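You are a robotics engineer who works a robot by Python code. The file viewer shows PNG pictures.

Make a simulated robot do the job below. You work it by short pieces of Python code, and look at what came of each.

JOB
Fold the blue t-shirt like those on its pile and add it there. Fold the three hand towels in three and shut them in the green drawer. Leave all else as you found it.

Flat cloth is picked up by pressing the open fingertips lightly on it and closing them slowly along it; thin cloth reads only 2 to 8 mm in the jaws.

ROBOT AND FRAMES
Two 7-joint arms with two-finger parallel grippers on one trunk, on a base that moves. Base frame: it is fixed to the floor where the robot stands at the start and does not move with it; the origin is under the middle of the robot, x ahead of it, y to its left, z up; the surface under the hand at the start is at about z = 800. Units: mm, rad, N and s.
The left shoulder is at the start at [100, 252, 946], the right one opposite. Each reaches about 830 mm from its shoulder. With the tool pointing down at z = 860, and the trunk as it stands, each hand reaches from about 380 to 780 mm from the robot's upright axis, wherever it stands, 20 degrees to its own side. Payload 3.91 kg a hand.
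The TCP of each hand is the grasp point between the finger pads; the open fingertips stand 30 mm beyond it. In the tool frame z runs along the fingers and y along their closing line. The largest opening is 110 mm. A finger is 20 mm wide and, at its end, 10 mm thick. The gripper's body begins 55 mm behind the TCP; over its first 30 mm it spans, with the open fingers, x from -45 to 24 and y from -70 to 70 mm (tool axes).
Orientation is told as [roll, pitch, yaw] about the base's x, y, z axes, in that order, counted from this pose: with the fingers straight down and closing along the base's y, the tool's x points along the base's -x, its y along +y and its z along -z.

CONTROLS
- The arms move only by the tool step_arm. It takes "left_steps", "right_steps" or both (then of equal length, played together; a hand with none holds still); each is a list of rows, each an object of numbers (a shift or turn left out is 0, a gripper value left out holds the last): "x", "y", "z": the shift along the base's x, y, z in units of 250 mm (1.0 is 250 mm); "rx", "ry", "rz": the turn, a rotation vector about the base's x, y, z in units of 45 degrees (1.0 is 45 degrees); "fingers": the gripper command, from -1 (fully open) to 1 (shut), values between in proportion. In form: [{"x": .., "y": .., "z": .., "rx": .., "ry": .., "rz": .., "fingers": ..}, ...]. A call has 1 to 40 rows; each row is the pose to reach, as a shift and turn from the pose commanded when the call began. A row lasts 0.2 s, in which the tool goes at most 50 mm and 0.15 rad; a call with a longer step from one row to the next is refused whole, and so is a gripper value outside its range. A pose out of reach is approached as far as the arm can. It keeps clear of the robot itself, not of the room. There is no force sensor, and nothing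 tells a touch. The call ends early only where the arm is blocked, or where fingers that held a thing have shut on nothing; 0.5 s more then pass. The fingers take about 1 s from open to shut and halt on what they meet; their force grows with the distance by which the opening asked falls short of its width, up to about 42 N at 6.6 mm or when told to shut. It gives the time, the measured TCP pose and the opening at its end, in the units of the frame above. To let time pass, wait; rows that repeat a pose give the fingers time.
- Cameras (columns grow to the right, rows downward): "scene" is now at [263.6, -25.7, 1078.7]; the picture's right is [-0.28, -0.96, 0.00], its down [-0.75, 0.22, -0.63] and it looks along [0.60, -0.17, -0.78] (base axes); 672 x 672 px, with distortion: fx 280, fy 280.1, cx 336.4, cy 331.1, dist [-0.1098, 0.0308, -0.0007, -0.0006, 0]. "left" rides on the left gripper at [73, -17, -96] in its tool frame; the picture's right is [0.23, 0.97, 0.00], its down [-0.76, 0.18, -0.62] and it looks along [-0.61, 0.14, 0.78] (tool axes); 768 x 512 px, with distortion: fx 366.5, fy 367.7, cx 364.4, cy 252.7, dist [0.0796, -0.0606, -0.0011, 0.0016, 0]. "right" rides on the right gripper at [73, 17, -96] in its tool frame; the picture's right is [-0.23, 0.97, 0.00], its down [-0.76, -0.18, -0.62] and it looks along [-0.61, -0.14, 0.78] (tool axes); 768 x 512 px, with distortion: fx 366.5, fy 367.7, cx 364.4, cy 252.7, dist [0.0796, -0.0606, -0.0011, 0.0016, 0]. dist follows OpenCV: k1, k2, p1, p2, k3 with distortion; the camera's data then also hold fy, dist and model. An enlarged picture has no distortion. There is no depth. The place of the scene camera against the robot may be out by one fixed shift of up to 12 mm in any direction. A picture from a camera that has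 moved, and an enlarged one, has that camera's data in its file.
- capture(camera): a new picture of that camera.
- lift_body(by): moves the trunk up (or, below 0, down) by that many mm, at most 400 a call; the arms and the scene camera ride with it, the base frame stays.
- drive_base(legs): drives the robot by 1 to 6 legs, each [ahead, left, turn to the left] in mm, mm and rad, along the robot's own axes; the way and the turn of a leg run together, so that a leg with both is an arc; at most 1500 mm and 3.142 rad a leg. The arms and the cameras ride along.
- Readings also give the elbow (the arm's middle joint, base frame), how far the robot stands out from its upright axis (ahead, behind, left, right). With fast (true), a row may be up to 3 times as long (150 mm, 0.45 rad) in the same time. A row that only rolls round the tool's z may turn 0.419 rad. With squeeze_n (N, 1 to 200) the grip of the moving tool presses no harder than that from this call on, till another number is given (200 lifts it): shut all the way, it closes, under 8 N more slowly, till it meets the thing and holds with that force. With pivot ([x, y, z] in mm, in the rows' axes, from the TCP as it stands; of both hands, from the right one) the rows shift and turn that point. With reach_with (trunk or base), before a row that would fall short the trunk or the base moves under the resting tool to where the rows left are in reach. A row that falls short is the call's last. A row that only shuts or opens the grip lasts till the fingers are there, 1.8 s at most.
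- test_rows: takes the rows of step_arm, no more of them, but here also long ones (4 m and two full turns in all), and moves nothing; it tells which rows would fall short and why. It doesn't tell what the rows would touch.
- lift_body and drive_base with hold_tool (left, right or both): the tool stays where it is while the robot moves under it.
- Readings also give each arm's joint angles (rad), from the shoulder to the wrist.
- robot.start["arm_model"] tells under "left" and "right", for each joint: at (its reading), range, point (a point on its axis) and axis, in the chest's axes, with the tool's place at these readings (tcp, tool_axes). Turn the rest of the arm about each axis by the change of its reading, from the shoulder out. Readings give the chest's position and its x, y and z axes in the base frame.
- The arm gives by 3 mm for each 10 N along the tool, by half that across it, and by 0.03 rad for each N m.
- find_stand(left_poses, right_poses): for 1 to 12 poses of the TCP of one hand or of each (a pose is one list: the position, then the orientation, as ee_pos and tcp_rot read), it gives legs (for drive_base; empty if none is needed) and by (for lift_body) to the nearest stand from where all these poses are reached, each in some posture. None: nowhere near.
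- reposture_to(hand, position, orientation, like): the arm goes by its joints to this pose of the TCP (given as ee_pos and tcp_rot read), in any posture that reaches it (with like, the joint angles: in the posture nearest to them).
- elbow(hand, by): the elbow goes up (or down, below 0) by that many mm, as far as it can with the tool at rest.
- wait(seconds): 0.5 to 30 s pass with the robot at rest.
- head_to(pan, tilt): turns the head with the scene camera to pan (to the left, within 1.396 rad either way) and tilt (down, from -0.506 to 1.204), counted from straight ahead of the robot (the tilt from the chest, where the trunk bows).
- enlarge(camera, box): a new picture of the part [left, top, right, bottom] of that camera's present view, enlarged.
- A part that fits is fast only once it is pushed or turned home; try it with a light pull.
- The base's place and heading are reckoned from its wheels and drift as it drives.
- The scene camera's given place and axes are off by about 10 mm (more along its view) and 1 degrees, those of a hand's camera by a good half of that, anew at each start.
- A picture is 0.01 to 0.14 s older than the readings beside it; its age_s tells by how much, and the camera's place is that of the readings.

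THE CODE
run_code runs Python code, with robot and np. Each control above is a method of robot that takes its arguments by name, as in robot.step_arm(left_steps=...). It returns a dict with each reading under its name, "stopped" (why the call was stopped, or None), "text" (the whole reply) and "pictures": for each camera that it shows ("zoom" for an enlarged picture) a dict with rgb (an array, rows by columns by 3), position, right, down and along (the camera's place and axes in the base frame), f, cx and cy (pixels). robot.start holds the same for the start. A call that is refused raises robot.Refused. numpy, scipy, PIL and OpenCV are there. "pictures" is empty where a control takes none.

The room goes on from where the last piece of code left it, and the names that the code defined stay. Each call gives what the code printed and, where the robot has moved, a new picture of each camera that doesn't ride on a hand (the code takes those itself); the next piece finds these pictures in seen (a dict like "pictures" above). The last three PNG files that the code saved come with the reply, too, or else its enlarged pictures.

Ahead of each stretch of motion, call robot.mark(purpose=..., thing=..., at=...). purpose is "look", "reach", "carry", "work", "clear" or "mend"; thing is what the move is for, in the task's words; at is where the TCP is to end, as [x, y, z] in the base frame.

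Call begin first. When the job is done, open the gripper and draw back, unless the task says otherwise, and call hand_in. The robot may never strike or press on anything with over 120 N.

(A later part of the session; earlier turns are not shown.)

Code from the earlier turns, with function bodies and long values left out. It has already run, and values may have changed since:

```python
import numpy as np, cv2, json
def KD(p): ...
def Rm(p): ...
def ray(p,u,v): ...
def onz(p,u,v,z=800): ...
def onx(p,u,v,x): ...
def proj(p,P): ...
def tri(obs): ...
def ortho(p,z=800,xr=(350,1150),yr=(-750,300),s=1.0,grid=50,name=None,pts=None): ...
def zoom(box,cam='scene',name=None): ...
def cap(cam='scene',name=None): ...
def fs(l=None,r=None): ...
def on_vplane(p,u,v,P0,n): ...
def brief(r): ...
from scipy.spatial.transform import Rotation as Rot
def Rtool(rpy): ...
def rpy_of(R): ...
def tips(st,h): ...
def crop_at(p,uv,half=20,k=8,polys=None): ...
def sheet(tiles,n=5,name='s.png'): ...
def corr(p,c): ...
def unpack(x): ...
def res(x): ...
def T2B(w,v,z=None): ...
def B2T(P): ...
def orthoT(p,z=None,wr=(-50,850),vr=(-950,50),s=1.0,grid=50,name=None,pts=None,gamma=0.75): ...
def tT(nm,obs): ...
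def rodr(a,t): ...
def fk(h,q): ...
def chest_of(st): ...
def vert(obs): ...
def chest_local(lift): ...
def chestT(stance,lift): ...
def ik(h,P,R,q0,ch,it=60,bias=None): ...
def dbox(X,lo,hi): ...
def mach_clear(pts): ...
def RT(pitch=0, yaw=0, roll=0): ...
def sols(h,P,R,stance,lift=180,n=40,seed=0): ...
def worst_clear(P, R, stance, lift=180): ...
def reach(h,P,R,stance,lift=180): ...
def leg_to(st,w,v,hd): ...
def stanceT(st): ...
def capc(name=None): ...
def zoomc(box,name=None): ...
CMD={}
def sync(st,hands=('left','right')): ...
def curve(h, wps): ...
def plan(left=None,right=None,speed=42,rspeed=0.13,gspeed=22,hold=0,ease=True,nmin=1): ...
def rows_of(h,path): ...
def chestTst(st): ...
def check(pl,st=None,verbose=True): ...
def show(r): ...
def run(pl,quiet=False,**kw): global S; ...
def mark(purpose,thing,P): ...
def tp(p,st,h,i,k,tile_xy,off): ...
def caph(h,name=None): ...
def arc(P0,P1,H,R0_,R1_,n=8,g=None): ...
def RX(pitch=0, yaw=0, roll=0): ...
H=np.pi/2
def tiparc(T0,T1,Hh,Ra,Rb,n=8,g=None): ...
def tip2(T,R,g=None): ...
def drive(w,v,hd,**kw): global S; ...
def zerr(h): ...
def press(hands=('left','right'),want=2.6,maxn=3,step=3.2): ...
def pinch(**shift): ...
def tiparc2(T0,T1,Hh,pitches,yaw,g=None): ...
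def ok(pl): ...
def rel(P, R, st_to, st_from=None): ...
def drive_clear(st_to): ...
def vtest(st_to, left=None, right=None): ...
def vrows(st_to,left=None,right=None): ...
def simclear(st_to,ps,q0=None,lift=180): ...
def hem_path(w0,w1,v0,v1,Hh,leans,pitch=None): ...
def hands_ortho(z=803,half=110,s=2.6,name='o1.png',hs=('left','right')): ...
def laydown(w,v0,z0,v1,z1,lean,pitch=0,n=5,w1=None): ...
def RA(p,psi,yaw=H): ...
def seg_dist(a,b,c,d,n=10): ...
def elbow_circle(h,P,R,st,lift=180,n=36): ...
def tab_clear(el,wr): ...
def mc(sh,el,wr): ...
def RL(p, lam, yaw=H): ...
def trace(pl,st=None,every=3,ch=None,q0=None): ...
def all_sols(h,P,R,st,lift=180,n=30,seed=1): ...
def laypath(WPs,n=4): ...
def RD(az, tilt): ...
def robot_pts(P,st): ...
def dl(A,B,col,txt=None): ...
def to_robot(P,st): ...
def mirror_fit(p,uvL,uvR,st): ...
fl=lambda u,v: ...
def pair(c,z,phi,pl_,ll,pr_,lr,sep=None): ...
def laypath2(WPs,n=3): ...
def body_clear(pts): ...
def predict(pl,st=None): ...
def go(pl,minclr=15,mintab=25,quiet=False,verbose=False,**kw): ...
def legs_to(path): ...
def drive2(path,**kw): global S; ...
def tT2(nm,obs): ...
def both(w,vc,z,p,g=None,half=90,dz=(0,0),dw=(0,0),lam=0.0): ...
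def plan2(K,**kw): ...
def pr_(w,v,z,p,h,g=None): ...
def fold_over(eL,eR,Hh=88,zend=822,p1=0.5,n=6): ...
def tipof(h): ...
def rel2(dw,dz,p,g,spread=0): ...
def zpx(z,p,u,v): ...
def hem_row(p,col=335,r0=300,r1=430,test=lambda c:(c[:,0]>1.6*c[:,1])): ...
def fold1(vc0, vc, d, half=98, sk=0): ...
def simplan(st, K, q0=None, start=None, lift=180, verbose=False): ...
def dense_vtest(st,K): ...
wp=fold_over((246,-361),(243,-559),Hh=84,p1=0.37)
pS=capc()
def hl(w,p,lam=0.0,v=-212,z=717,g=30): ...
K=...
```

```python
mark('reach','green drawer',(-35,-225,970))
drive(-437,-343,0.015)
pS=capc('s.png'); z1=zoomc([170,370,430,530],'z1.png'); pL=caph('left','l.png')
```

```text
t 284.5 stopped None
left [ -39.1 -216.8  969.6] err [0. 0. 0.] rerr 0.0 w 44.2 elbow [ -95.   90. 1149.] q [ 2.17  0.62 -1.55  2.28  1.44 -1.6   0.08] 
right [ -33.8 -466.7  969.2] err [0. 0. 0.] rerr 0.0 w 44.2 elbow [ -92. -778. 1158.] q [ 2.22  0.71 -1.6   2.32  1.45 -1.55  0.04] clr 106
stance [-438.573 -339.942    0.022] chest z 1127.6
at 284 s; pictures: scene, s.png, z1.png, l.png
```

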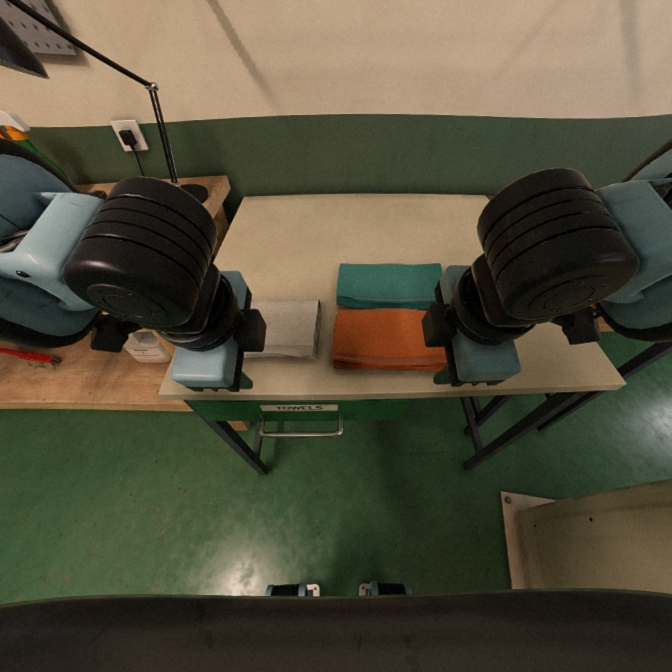

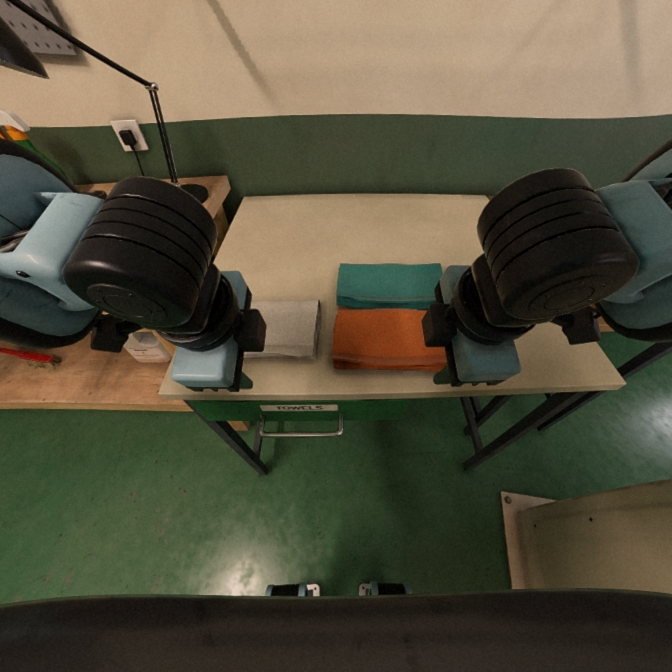

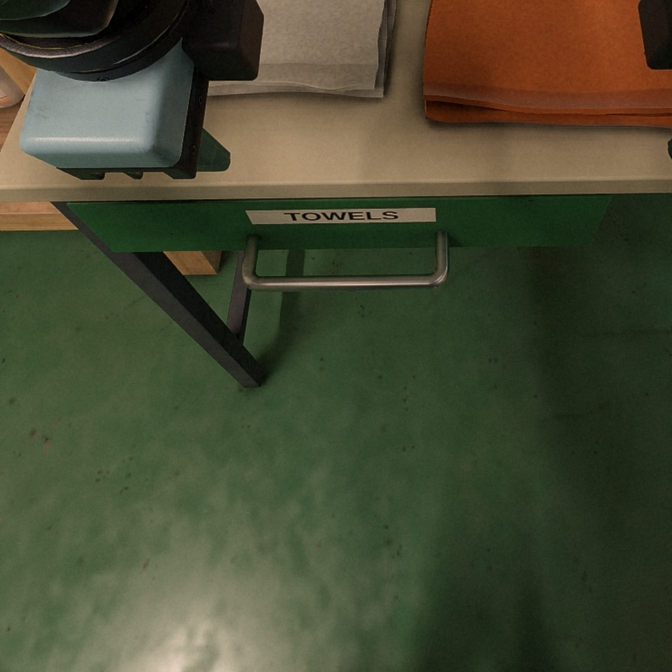

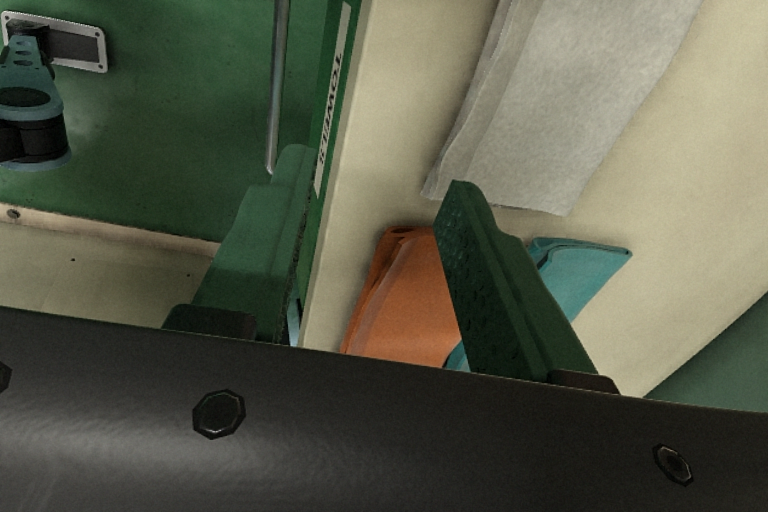

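```python
pR=caph('right','r.png')
print('table corners',B2T(onz(pS,159,393,797)).round(),B2T(onz(pS,626,383,797)).round())
def plane_ray(obs_line,p,u,v):
    # line seen in one picture (two pixels) cut with a ray of another
    q,(a,b)=obs_line; n=np.cross(ray(q,*a),ray(q,*b)); return B2T(on_vplane(p,u,v,q['position'],n))
for u,v in [(275,283),(345,282),(420,280)]:
    print('bar',plane_ray((pL,((282,0),(272,160))),z1,u,v).round(1))
for u,v in [(246,211),(436,208),(246,224),(436,221)]: print('label',plane_ray((pL,((352,7),(317,196))) if v<215 else (pL,((344,2),(314,188))),z1,u,v).round(1))
for u,v in [(230,184),(400,181),(600,178)]: print('edge',B2T(onz(z1,u,v,797)).round(1))
print('edge L',[B2T(onz(pL,u,v,797)).round(1) for u,v in [(372,0),(305,345)]])
```

```text
table corners [ -8.  -2. 797.] [  15. -895.  797.]
bar [ -45.8 -204.   705.4]
bar [ -44.  -260.2  704.3]
bar [ -42.4 -320.7  706.2]
label [  -4.3 -182.7  749.3]
label [  -7.2 -333.6  764.4]
label [  -4.7 -177.1  724.6]
label [  -2.8 -333.3  729.8]
edge [  -4.5 -181.7  797. ]
edge [  -1.  -307.2  797. ]
edge [   2.8 -454.7  797. ]
edge L [array([  -6. , -177.6,  797. ]), array([   4.3, -503.7,  797. ])]
at 284 s; pictures: r.png
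```

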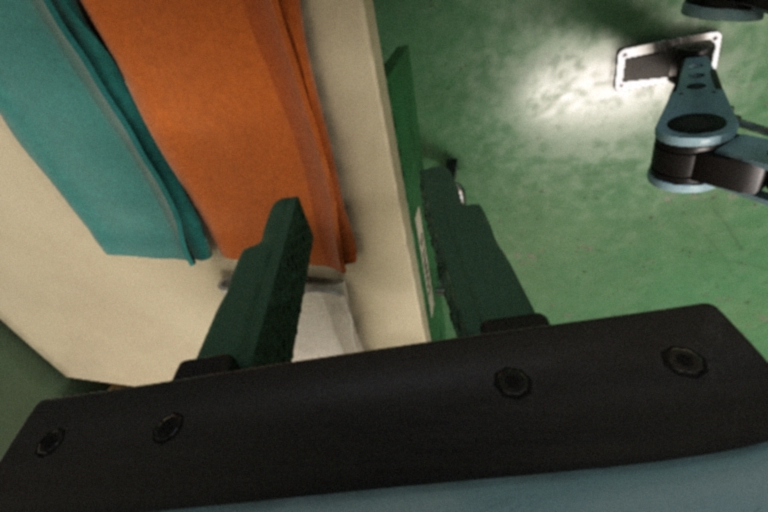

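```python
def RH(p): return Rot.from_euler('z',0.026).as_matrix()@RL(p,0,-H)
bar=np.array([-45,-222,710.])
def hb(s,p,back=12,g=None):
    R=RH(p); return (bar+s*np.array([-1,-0.026,0])-back*R[:,2],R,g)
mark('reach','green drawer',tuple(hb(0,0.65)[0]))
pl=plan(left=[((-82,-220,890),RH(0.45),38),hb(0,0.65,65,32)])
go(pl,verbose=True)
pL=caph('left','l.png'); pS=capc(); z1=zoomc([170,370,430,530],'z1.png')
```

```text
{'left': {'n': 7, 'mach': 628, 'table': 127, 'err': 18, 'elbow': [-80.0, 35.0, 1027.0], 'q': [1.83, 0.42, -2.19, 2.34, 0.34, -1.62, 0.61]}}
t 286.4 stopped None
left [ -84.2 -223.5  761.6] err [ 0.1 -0.5 -0.1] rerr 0.006 w 30.9 elbow [ -90.   44. 1010.] q [ 1.76  0.45 -2.13  2.33  0.31 -1.64  0.54] 
right [ -33.7 -466.9  968.9] err [ 0.1 -0.1 -0.3] rerr 0.0 w 44.2 elbow [ -92. -778. 1158.] q [ 2.22  0.71 -1.6   2.32  1.45 -1.55  0.04] clr 106
stance [-438.862 -339.813    0.022] chest z 1128.0
at 286 s; pictures: scene, l.png, z1.png
```

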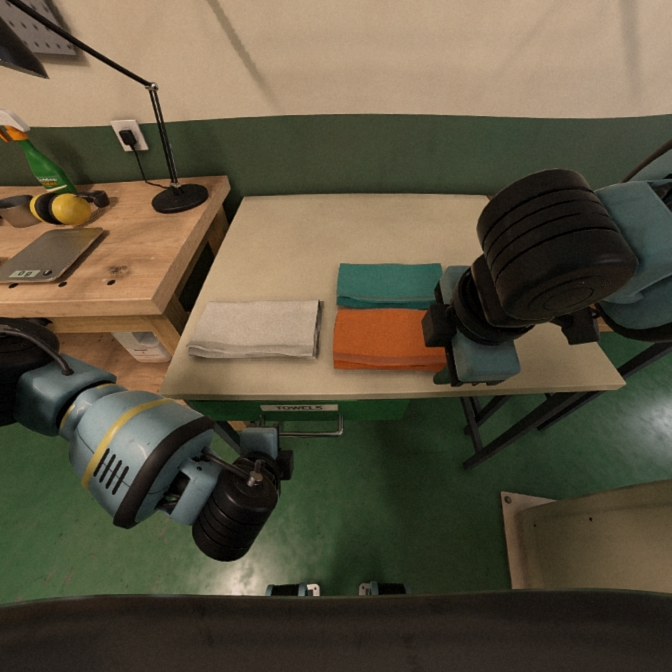

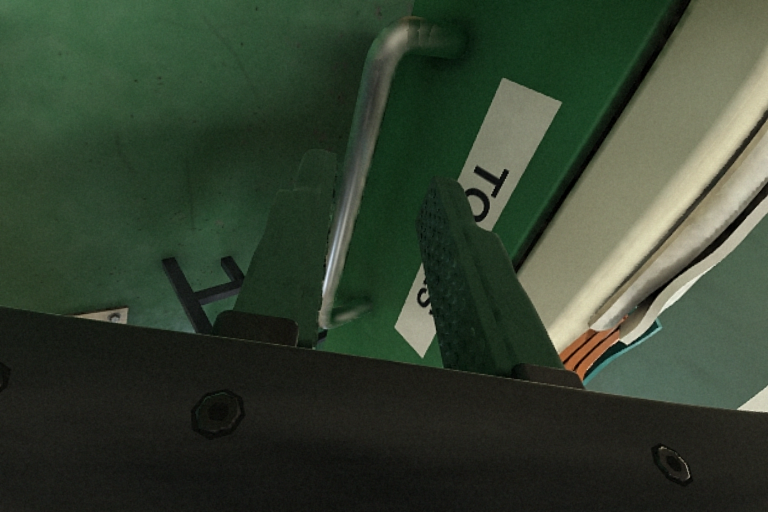

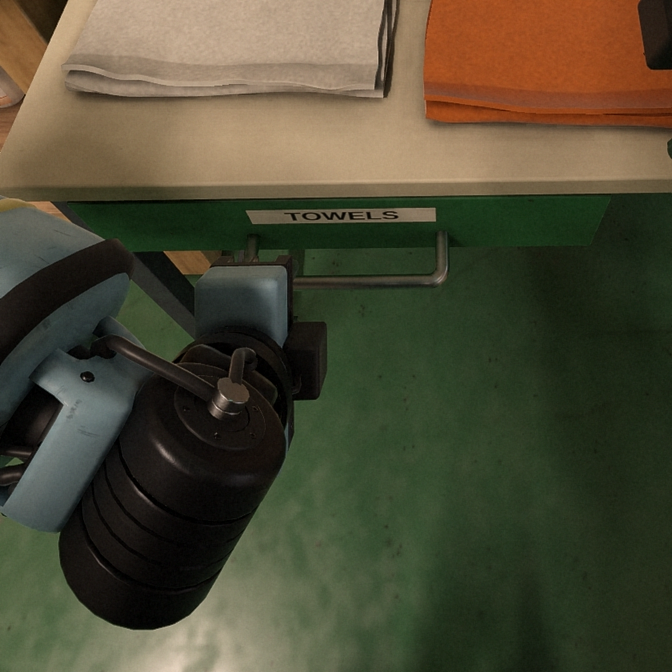

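```python
print(tT2('post L',[(pL,455,40),(z1,252,237)])); print(tT2('post R',[(pL,363,309),(z1,441,235)]))
print(tT2('corner L',[(pL,386,45),(z1,250,280)])); print(tT2('corner R',[(pL,326,321),(z1,440,278)]))
print(tT2('label TL',[(pL,562,102),(z1,246,211)]),tT2('label BR',[(pL,394,327),(z1,436,221)]))
print(proj(pL,[T2B(-45,-222,z) for z in (700,705,710,715)]), proj(pL,[T2B(w,-222,710) for w in (-50,-40)]))
P,R,g=CMD['left']; print('tips',proj(pL,[T2B(*(P+30*R[:,2]+s*15.5*R[:,1]+10*R[:,0])) for s in (-1,1)]))
```

```text
post L [  -8. -179.  700.] [2.5 2.5]
[  -7.542 -179.244  700.418]
post R [  -8. -339.  706.] [3.3 3.3]
[  -8.379 -338.866  706.495]
corner L [ -44. -185.  701.] [2.9 2.9]
[ -44.491 -184.579  701.224]
corner R [ -41. -337.  705.] [0.5 0.5]
[ -41.108 -336.989  705.377]
label TL [  -7. -185.  753.] [1.2 1.2]
label BR [  -5. -334.  730.] [1.6 1.6]
[  -6.596 -184.912  752.857] [  -4.542 -334.134  730.01 ]
[[363.825 138.699]
 [370.873 144.099]
 [378.159 149.673]
 [385.697 155.428]] [[368.977 150.343]
 [386.989 149.02 ]]
tips [[342.562 155.528]
 [435.167 175.908]]
at 286 s; pictures: none, as the robot has not moved
```

```python
bar=np.array([-45.5,-222,701.])
mark('reach','green drawer',tuple(hb(0,0.65)[0]))
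go(plan(left=[hb(0,0.65,45,30),hb(0,0.65,13,29)],speed=22),quiet=True)
go(plan(left=[hb(0.5,0.65,12,9)],gspeed=10,ease=False,hold=1))
mark('work','green drawer',tuple(hb(200,0.1)[0]))
go(plan(left=[hb(9,0.65,12,9)],speed=5,ease=False))
pL=caph('left','l.png')
```

```text
t 289.2 stopped None
left [ -52.5 -221.9  710.9] err [0.7 0.3 0.3] rerr 0.006 w 11.9 elbow [-96.  43. 996.] q [ 1.71  0.45 -2.16  2.14  0.25 -1.48  0.52] 
right [ -33.8 -466.7  968.9] err [ 0.   0.  -0.3] rerr 0.0 w 44.2 elbow [ -92. -778. 1158.] q [ 2.22  0.71 -1.6   2.32  1.45 -1.55  0.04] clr 106
stance [-438.862 -339.813    0.022] chest z 1128.1
t 289.9 stopped None
left [ -59.7 -222.2  710.8] err [2.1 0.2 0.2] rerr 0.008 w 11.9 elbow [-97.  43. 992.] q [ 1.7   0.44 -2.16  2.15  0.23 -1.5   0.53] 
right [ -33.6 -466.9  968.8] err [ 0.2 -0.1 -0.4] rerr 0.0 w 44.2 elbow [ -92. -778. 1158.] q [ 2.22  0.71 -1.6   2.32  1.45 -1.55  0.04] clr 106
stance [-438.862 -339.813    0.022] chest z 1128.0
at 290 s; pictures: scene, l.png
```

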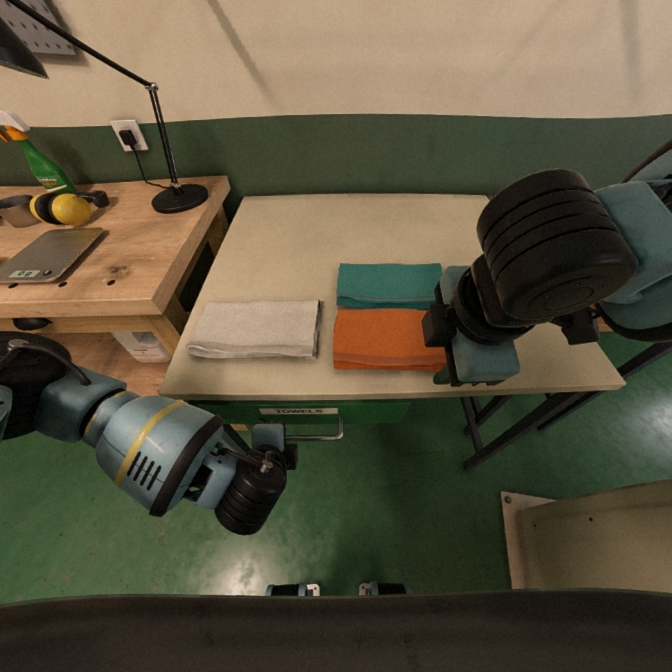

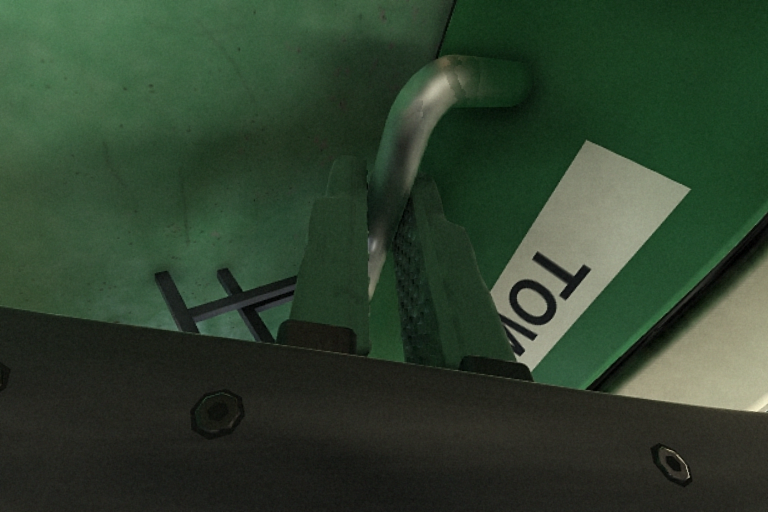

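```python
print('panel top',plane_ray((pL,((768,222),(590,392))),z1,300,199))
pS=capc(); z1=zoomc([170,370,430,530],'z1.png')
for sE,pE in [(180,0.3),(200,0.25),(220,0.25),(240,0.25),(260,0.22)]:
    pl=plan(left=[hb(sE*0.5,0.42,12,9),hb(sE,pE,12,9)],speed=28)
    print(sE,pE,ok(pl)[1][:200],predict(pl)['left']['elbow'])
```

```text
panel top [  -2.931 -228.652  768.823]
180 0.3 every row is in reach [-118.0, 27.0, 941.0]
200 0.25 every row is in reach [-123.0, 25.0, 933.0]
220 0.25 every row is in reach [-130.0, 17.0, 919.0]
240 0.25 every row is in reach [-139.0, 8.0, 905.0]
260 0.22 left hand would fall short: row 11 (row 11: the arm would meet the robot's body; short by 5.0 mm and 0.0 rad; the last pose is in reach with the trunk moved by 50.0 mm; with reach_with the robot looks [-147.0, 3.0, 894.0]
at 290 s; pictures: scene, z1.png
```

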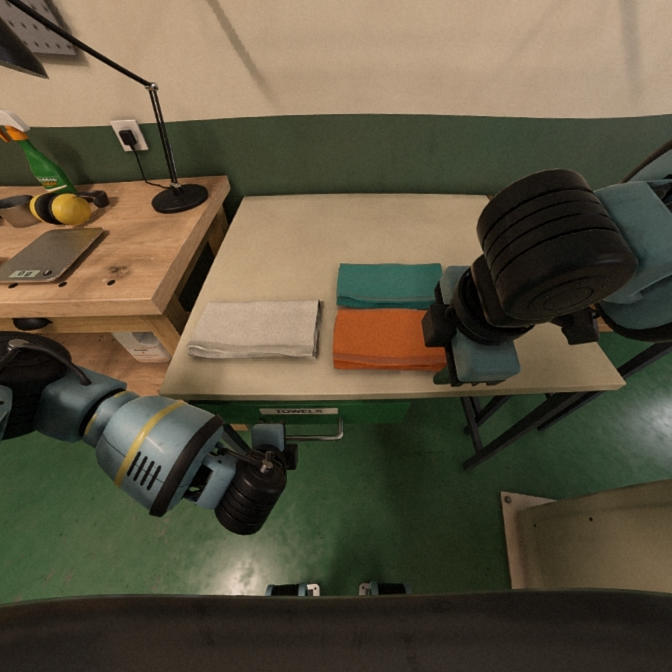

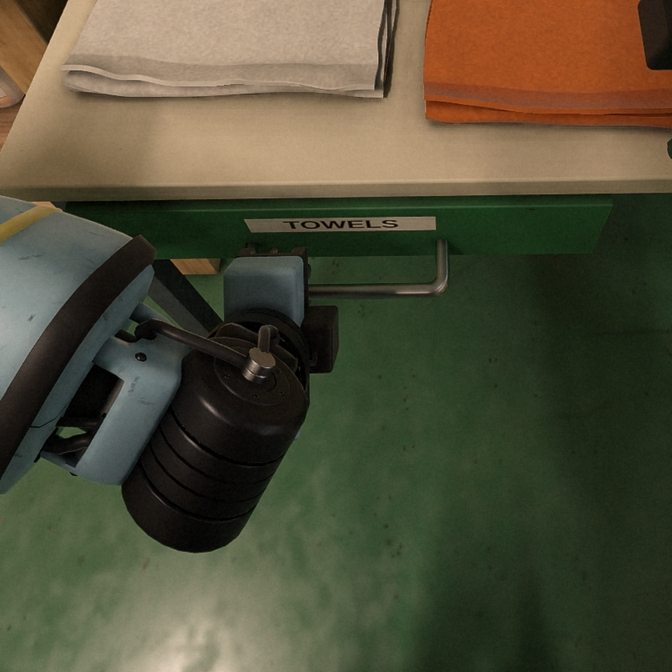

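```python
go(plan(left=[hb(95,0.45,12,9),hb(185,0.31,12,9)],speed=24))
pS=capc('s.png'); pL=caph('left','l.png'); pR=caph('right','r.png')
```

```text
t 292.1 stopped None
left [-232.4 -226.5  714.2] err [1.7 0.4 1.8] rerr 0.01 w 11.9 elbow [-120.   25.  937.] q [ 1.52  0.39 -2.19  2.44  0.37 -1.71  0.68] 
right [ -33.7 -466.8  969. ] err [ 0.1 -0.  -0.2] rerr 0.0 w 44.2 elbow [ -92. -778. 1158.] q [ 2.22  0.71 -1.6   2.32  1.45 -1.55  0.04] clr 106
stance [-438.862 -339.813    0.022] chest z 1127.3
at 292 s; pictures: scene, s.png, l.png, r.png
```

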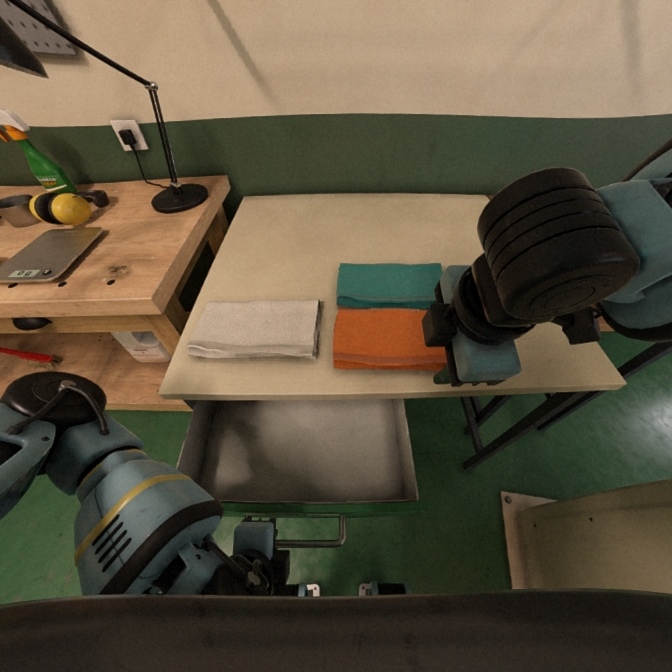

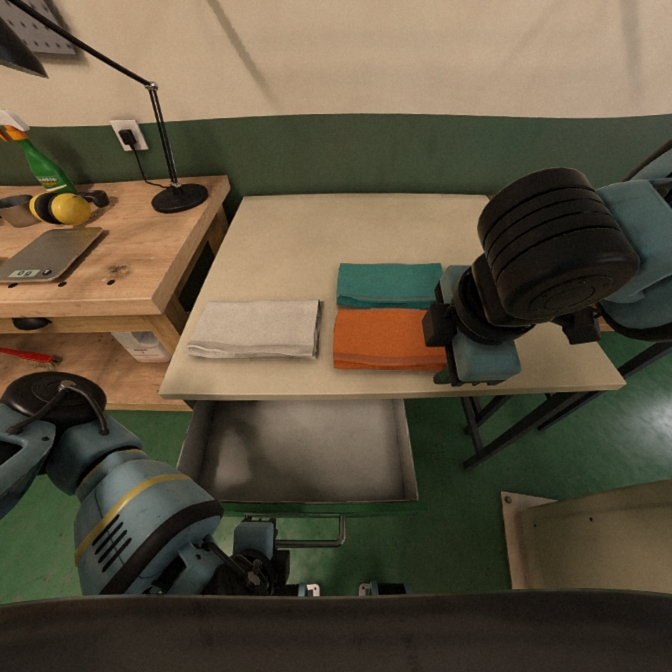

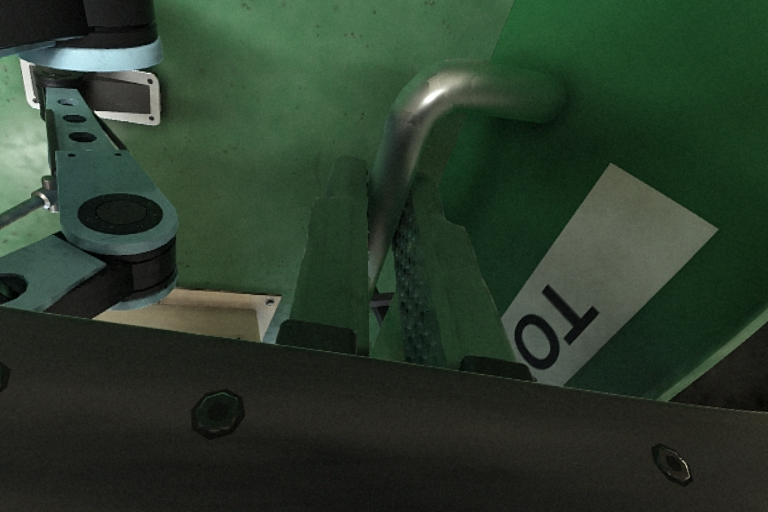

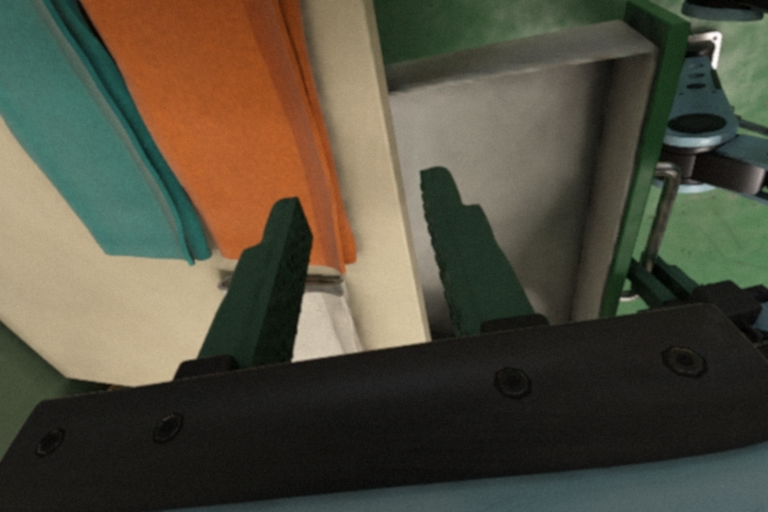

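```python
mark('work','green drawer',tuple(hb(240,0.25)[0]))
go(plan(left=[hb(241,0.25,11,9)],speed=11))
pS=capc(); z1=zoomc([150,360,450,600],'z1.png'); pR=caph('right','r.png')
```

```text
t 293.8 stopped None
left [-287.6 -227.7  714.8] err [1.6 0.6 3.1] rerr 0.01 w 11.9 elbow [-136.    7.  906.] q [ 1.41  0.33 -2.24  2.48  0.33 -1.81  0.76] 
right [ -33.6 -466.9  968.9] err [ 0.2 -0.1 -0.3] rerr 0.0 w 44.2 elbow [ -92. -778. 1158.] q [ 2.22  0.71 -1.6   2.32  1.45 -1.55  0.04] clr 106
stance [-438.862 -339.813    0.022] chest z 1127.4
at 294 s; pictures: scene, z1.png, r.png
```

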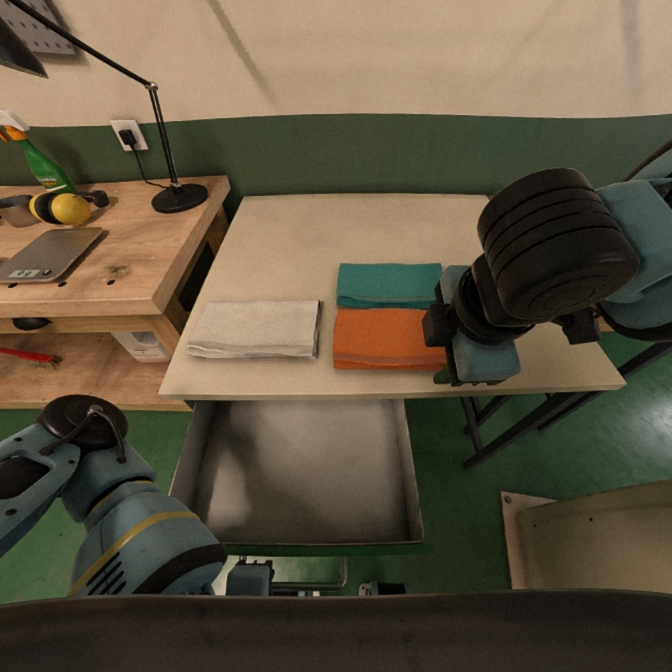

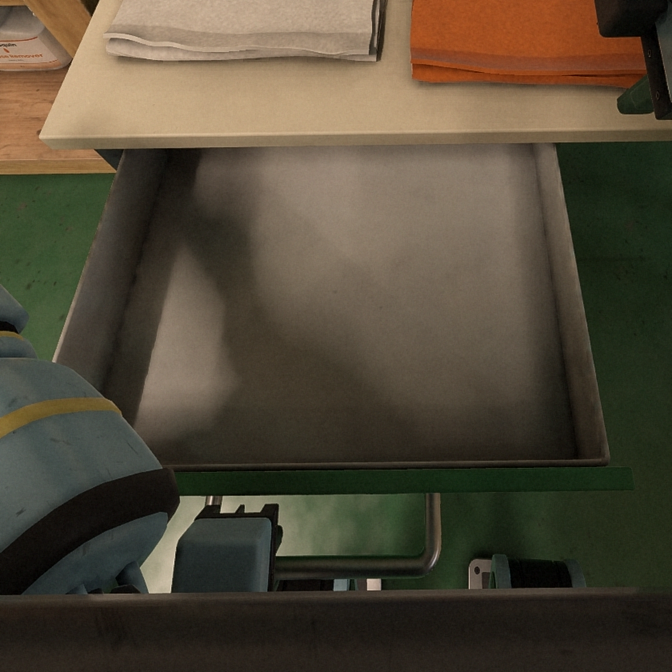

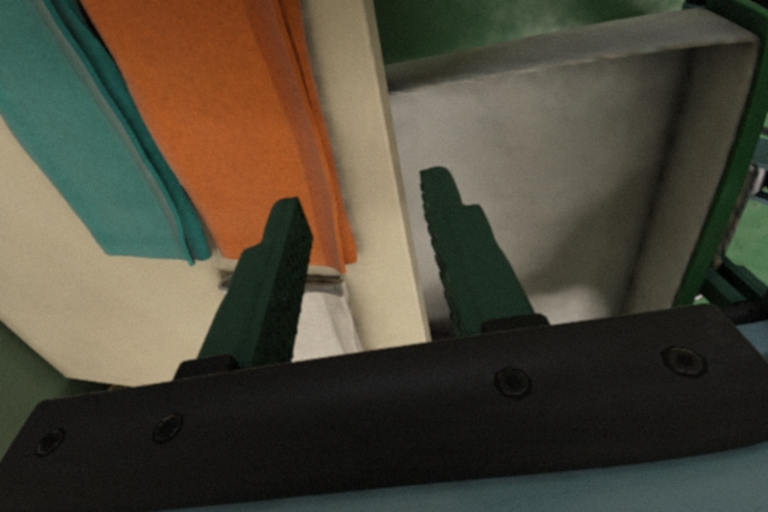

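```python
tT2('box top FR',[(z1,607,460),(pR,757,41)])
tT2('floor FR',[(z1,577,458),(pR,690,55)])
tT2('box bottom outer',[(z1,590,458),(pR,697,10)])
for z in (640,650,660):
    print(z,'floor lines: left',B2T(onz(z1,170,152,z)).round(),B2T(onz(z1,105,390,z)).round(),'right',B2T(onz(z1,535,147,z)).round(),B2T(onz(z1,577,455,z)).round(), 'front(R cam)',B2T(onz(pR,690,55,z)).round(),B2T(onz(pR,622,310,z)).round())
for z in (745,755): print(z,'wall tops',B2T(onz(z1,122,152,z)).round(),B2T(onz(z1,55,358,z)).round(),B2T(onz(z1,556,145,z)).round(),B2T(onz(z1,607,460,z)).round())
print('panel top',B2T(onz(z1,632,467,768)).round(),B2T(onz(z1,632,489,768)).round(),B2T(onz(z1,180,472,768)).round())
zz=zoomc([170,240,470,400])
orthoT(zz,z=806,wr=(-20,400),vr=(-640,20),s=1.8,grid=20,name='o2.png');
```

```text
box top FR [-221. -458.  767.] [1.4 1.4]
floor FR [-212. -443.  719.] [10.4 10.4]
box bottom outer [-216. -462.  690.] [4.7 4.7]
640 floor lines: left [ 50. -43. 640.] [-178.  -51.  640.] right [  60. -463.  640.] [-218. -466.  640.] front(R cam) [-235. -412.  640.] [-247.  -85.  640.]
650 floor lines: left [ 45. -48. 650.] [-179.  -56.  650.] right [  55. -461.  650.] [-218. -464.  650.] front(R cam) [-231. -416.  650.] [-242.  -96.  650.]
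660 floor lines: left [ 41. -53. 660.] [-179.  -60.  660.] right [  50. -459.  660.] [-218. -462.  660.] front(R cam) [-227. -419.  660.] [-238. -107.  660.]
745 wall tops [  2. -48. 745.] [-166.  -55.  745.] [  13. -462.  745.] [-221. -465.  745.]
755 wall tops [ -3. -54. 755.] [-167.  -60.  755.] [   8. -460.  755.] [-221. -462.  755.]
panel top [-225. -475.  768.] [-236. -472.  768.] [-232. -177.  768.]
at 294 s; pictures: o2.png
```

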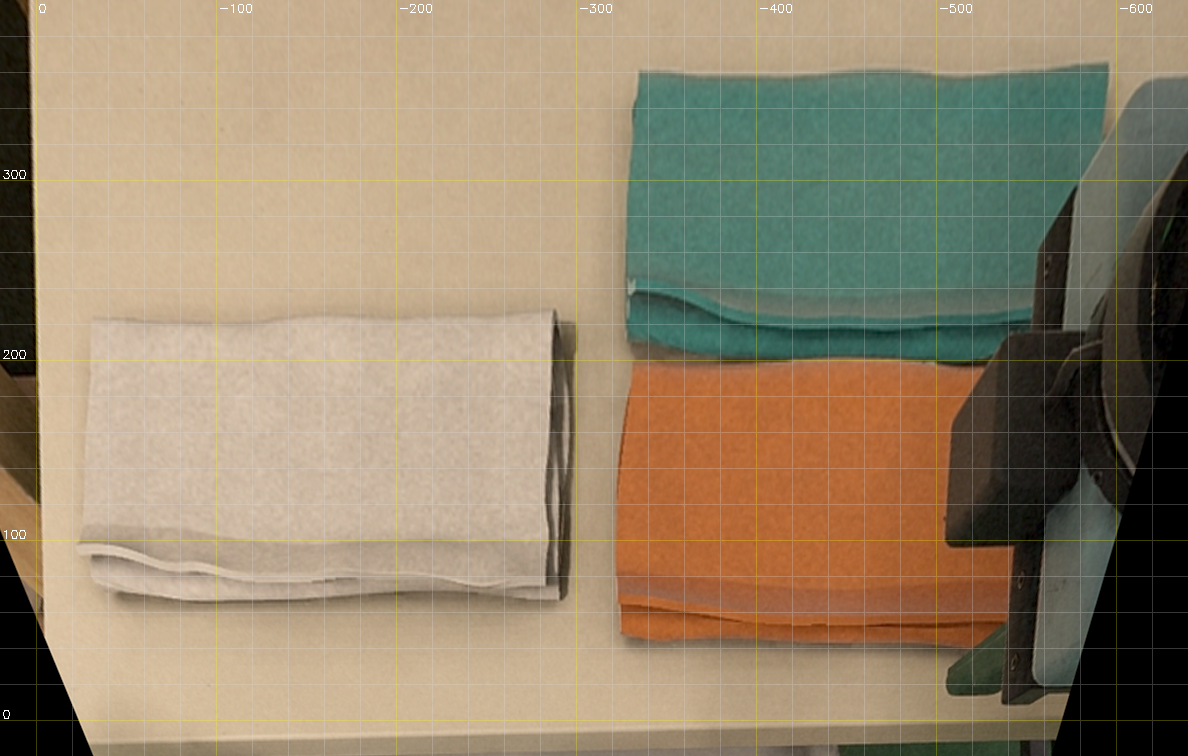

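```python
def L_(w,v,z,p,g=None): return tip2((w,v,z),RL(p,0,-H),g)
def R_(w,v,z,p,g=None): return tip2((w,v,z),RL(p,0,H),g)
print(tipof('left'),tipof('right'))
Lk=[hb(240,0.25,16,24),L_(-284,-236,728,0.02,24),L_(-282,-246,792,-0.4,26),L_(-150,-205,865,-0.2,40),L_(40,-90,865,0.1,54),L_(87,-68,848,0.17,54)]
t=tipof('right')
Rk=[(CMD['right'][0],),(CMD['right'][0],),R_(t[0]+5,t[1]+5,t[2],0.24,44),R_(10,-420,920,0.2,48),R_(65,-278,870,0.17,54),R_(89,-250,848,0.17,54)]
pl=plan(left=Lk,right=Rk,speed=42)
print(predict(pl),ok(pl)); trace({'left':pl['left']},every=2)
```

```text
[-281.801 -228.144  682.591] [ -26.392 -466.442  940.118]
{'left': {'n': 18, 'mach': 587, 'table': 106, 'err': 23, 'elbow': [-151.0, 160.0, 1117.0], 'q': [2.09, 0.89, -1.76, 1.86, 1.39, -1.31, -0.59]}, 'right': {'n': 18, 'mach': 107, 'table': 206, 'err': 0, 'elbow': [-35.0, -544.0, 1102.0], 'q': [2.03, -0.02, -1.69, 1.34, 1.39, -1.42, -0.16]}} (False, 'left hand would fall short: row 3, 4, 5, 6, 7, 8, 9, 10, 11, 12, 13 (row 3: joint 4 at its end (1 is at the shoulder); short by 19.0 mm and 0.087 rad; another posture of the arm reaches the last pose; with reach_with the robot looks for a place from which the rows are in reach)')
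left
  0 [-289. -228.  714.] [ 1.41  0.33 -2.24  2.48  0.34 -1.81  0.75] el [-137.    6.  905.] wr [-336. -230.  898.] 0 605
  2 [-286. -234.  749.] [ 1.58  0.28 -2.14  2.48  0.72 -1.62  0.75] el [-98.  -9. 952.] wr [-291. -249.  927.] 22 588
  4 [-279. -242.  788.] [ 1.77  0.34 -2.01  2.48  1.15 -1.38  0.61] el [ -76.    8. 1011.] wr [-236. -253.  968.] 16 593
  6 [-268. -246.  825.] [ 1.84  0.43 -1.88  2.47  1.48 -1.31  0.43] el [ -77.   36. 1039.] wr [-196. -246. 1001.] 0 608
  8 [-205. -228.  874.] [ 2.01  0.55 -1.77  2.45  1.64 -1.38  0.28] el [ -83.   71. 1095.] wr [-152. -228. 1057.] 0 634
  10 [-129. -198.  894.] [ 2.09  0.68 -1.73  2.34  1.66 -1.44  0.04] el [-105.  108. 1120.] wr [ -96. -198. 1082.] 0 674
  12 [ -61. -155.  895.] [ 2.12  0.8  -1.74  2.22  1.58 -1.45 -0.18] el [-131.  139. 1125.] wr [ -49. -155. 1084.] 0 721
  14 [   7. -108.  895.] [ 2.12  0.88 -1.75  2.07  1.49 -1.42 -0.4 ] el [-151.  160. 1126.] wr [  -3. -108. 1085.] 0 721
  16 [ 68. -74. 884.] [ 2.1   0.89 -1.75  1.9   1.41 -1.34 -0.56] el [-153.  162. 1120.] wr [  40.  -74. 1072.] 0 721
  17 [ 82. -68. 878.] [ 2.09  0.89 -1.76  1.86  1.39 -1.31 -0.59] el [-151.  160. 1117.] wr [  50.  -68. 1065.] 0 721
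at 294 s; pictures: scene
```

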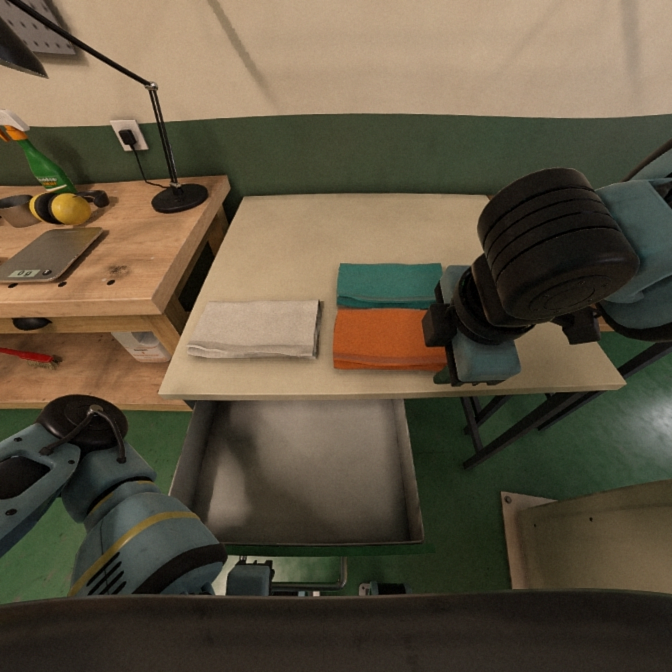

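```python
k1=hb(240,0.24,13,24); k1=(k1[0]+[0,-7,0],k1[1],24)
Lk=[k1,L_(-283,-272,726,0.0,24),L_(-281,-275,792,-0.42,26),L_(-150,-215,865,-0.2,40),L_(40,-90,865,0.1,54),L_(87,-68,848,0.17,54)]
pl=plan(left=Lk,right=Rk,speed=42)
print(predict(pl),ok(pl))
print([ (np.round(P+30*R[:,2]).tolist(),round(g)) for P,R,g in pl['left'][:9]])
```

```text
{'left': {'n': 18, 'mach': 567, 'table': 108, 'err': 0, 'elbow': [-158.0, 160.0, 1061.0], 'q': [1.79, 0.89, -1.38, 1.86, 1.26, -1.5, -0.64]}, 'right': {'n': 18, 'mach': 107, 'table': 206, 'err': 0, 'elbow': [-35.0, -544.0, 1102.0], 'q': [2.03, -0.02, -1.69, 1.34, 1.39, -1.42, -0.16]}} (True, 'every row is in reach')
[([-282.0, -232.0, 683.0], 18), ([-282.0, -245.0, 691.0], 24), ([-283.0, -268.0, 716.0], 24), ([-283.0, -273.0, 738.0], 24), ([-284.0, -274.0, 758.0], 25), ([-283.0, -275.0, 778.0], 26), ([-277.0, -274.0, 798.0], 27), ([-251.0, -265.0, 822.0], 31), ([-212.0, -247.0, 846.0], 34)]
at 294 s; pictures: scene
```

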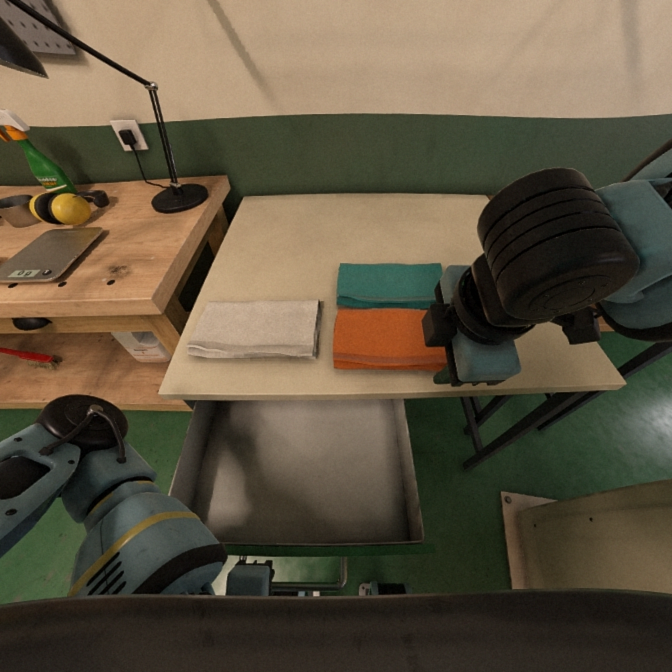

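```python
P,R,g=CMD['left']
pl['left']=[(P+[0.8,0,1.0],R,24.0)]+[(a,b,max(c,24.0)) for a,b,c in pl['left']]
pl['right']=[CMD['right']]+pl['right']
mark('reach','white hand towel',(82,-159,830))
go(pl)
hands_ortho(z=812,half=80,s=3.8)
```

```text
t 298.1 stopped None
left [ 82.2 -68.3 877.4] err [ 0.3 -0.3 -0.2] rerr 0.005 w 54.9 elbow [-158.  159. 1061.] q [ 1.79  0.88 -1.38  1.86  1.26 -1.5  -0.64] 
right [  83.2 -250.2  877.1] err [-0.7 -0.2 -0.5] rerr 0.004 w 53.2 elbow [ -35. -544. 1098.] q [ 2.01 -0.02 -1.67  1.34  1.37 -1.44 -0.16] clr 217
stance [-438.862 -339.813    0.022] chest z 1127.8
at 298 s; pictures: scene, o1.png
```

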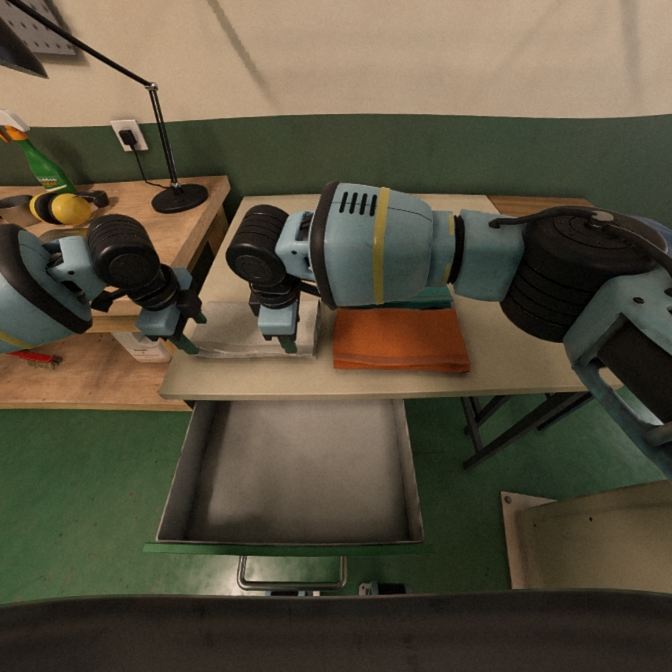

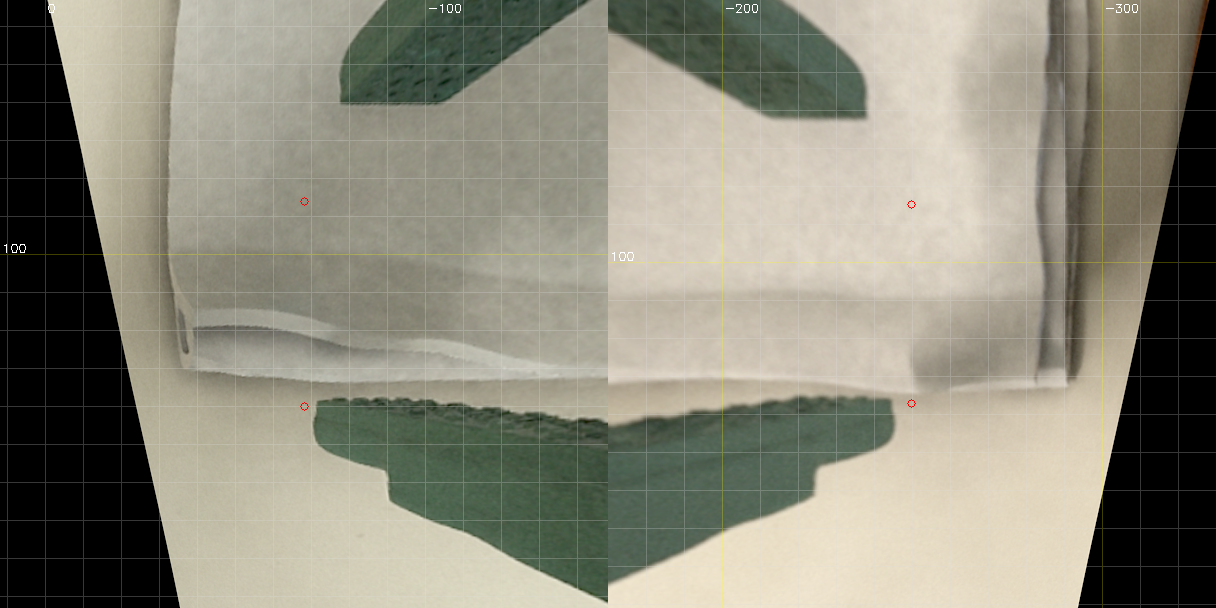

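```python
def scoop(zt=None):
    wp={}
    for h in ('left','right'):
        P,R,g=CMD[h]; T=P+30*R[:,2]; wi=T[0]+g/2*np.cos(0.17); F=L_ if h=='left' else R_
        wp[h]=[F(wi-gg/2*np.cos(p)+ex,T[1],T[2]+dz,p,go_) for gg,go_,p,dz,ex in [(38,38,0.24,0.3,0),(24,24,0.33,0.3,0),(12,0,0.37,-0.5,0)]]
    return plan(**wp,gspeed=7,ease=False,hold=1)
pl=plan(left=[L_(87,-68,815,0.17,54),L_(87,-68,800,0.17,54)],right=[R_(87,-250,815,0.17,54),R_(87,-250,799.5,0.17,54)],speed=20,hold=1)
go(pl,quiet=True)
press(want=2.2)
pL=caph('left','l0.png')
go(scoop())
pL=caph('left','l.png'); pR=caph('right','r.png')
```

```text
press {'left': (833.9, np.float64(4.3)), 'right': (831.2, np.float64(2.1))}
t 301.3 stopped None
left [ 96.5 -69.4 834. ] err [-0.6 -1.4  6.5] rerr 0.015 w 7.7 elbow [-173.  165. 1036.] q [ 1.67  0.91 -1.4   1.91  0.98 -1.29 -0.56] 
right [  95.  -249.3  830.1] err [-2.2  0.7  3.1] rerr 0.002 w 9.3 elbow [ -37. -542. 1080.] q [ 1.97 -0.03 -1.8   1.38  1.13 -1.31 -0.02] clr 216
stance [-438.862 -339.813    0.022] chest z 1128.3
at 301 s; pictures: scene, l0.png, l.png, r.png
```

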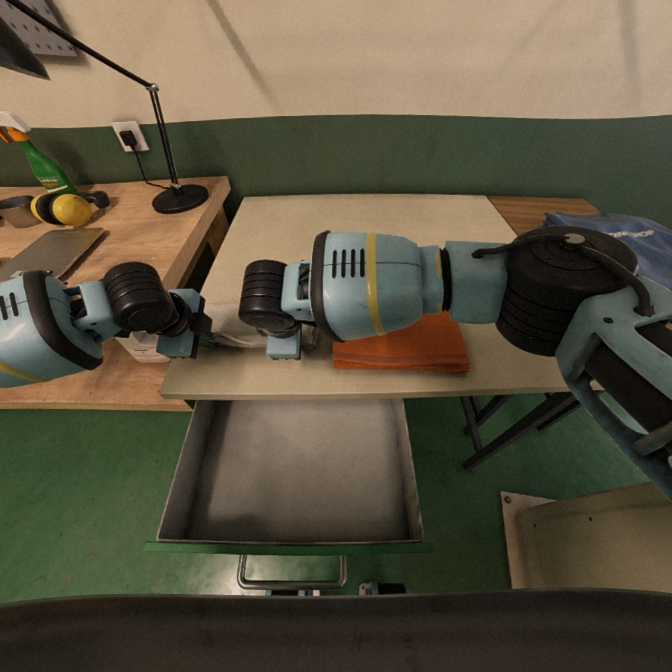

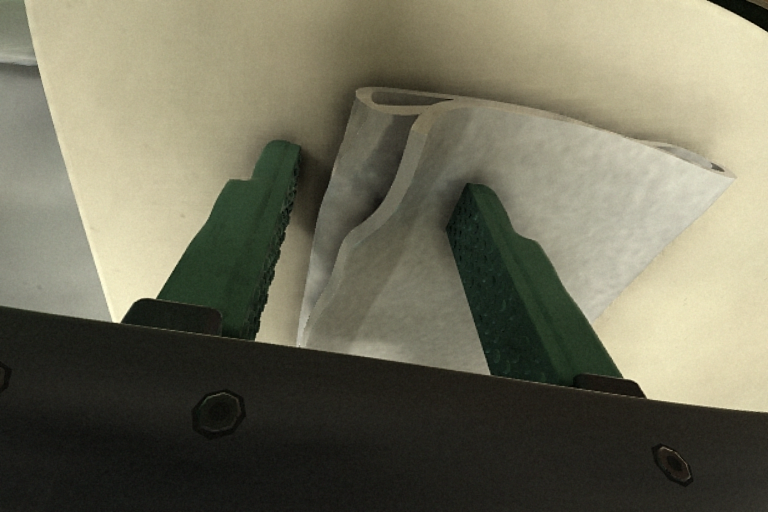

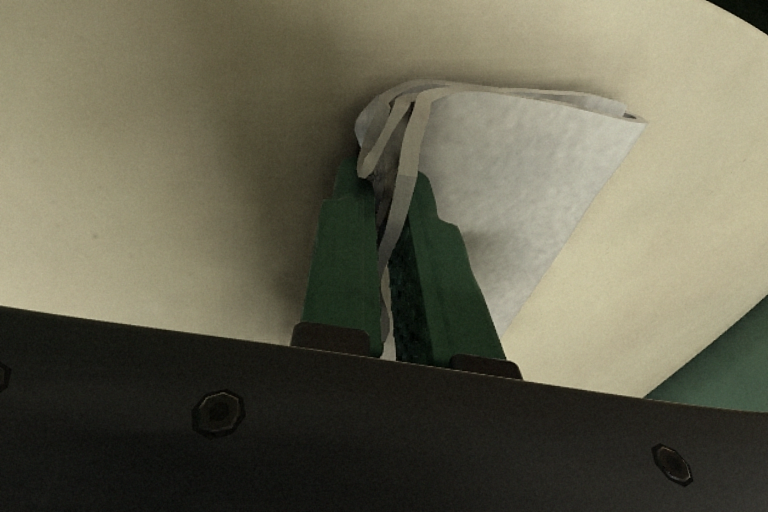

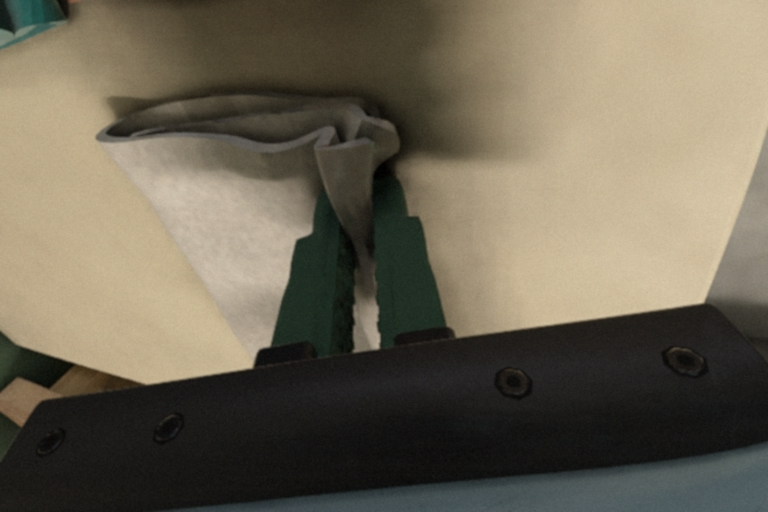

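```python
mark('carry','white hand towel',(-140,-260,718))
K=[both(112,-159,865,0.3,0,half=91),both(70,-180,945,0.18,0,half=92)]
go(plan2(K,speed=32))
pL=caph('left','l.png'); pR=caph('right','r.png')
```

```text
t 303.1 stopped None
left [ 65.  -88.9 974.6] err [ 0.4 -0.9  0.1] rerr 0.007 w 7.4 elbow [-148.  156. 1100.] q [ 1.95  0.87 -1.29  1.94  1.41 -1.68 -0.56] 
right [  63.7 -271.6  974.6] err [-0.9  0.4  0.1] rerr 0.007 w 8.6 elbow [ -34. -574. 1156.] q [ 2.17  0.07 -1.58  1.51  1.5  -1.55 -0.11] clr 216
stance [-438.862 -339.813    0.022] chest z 1128.6
at 304 s; pictures: scene, l.png, r.png
```

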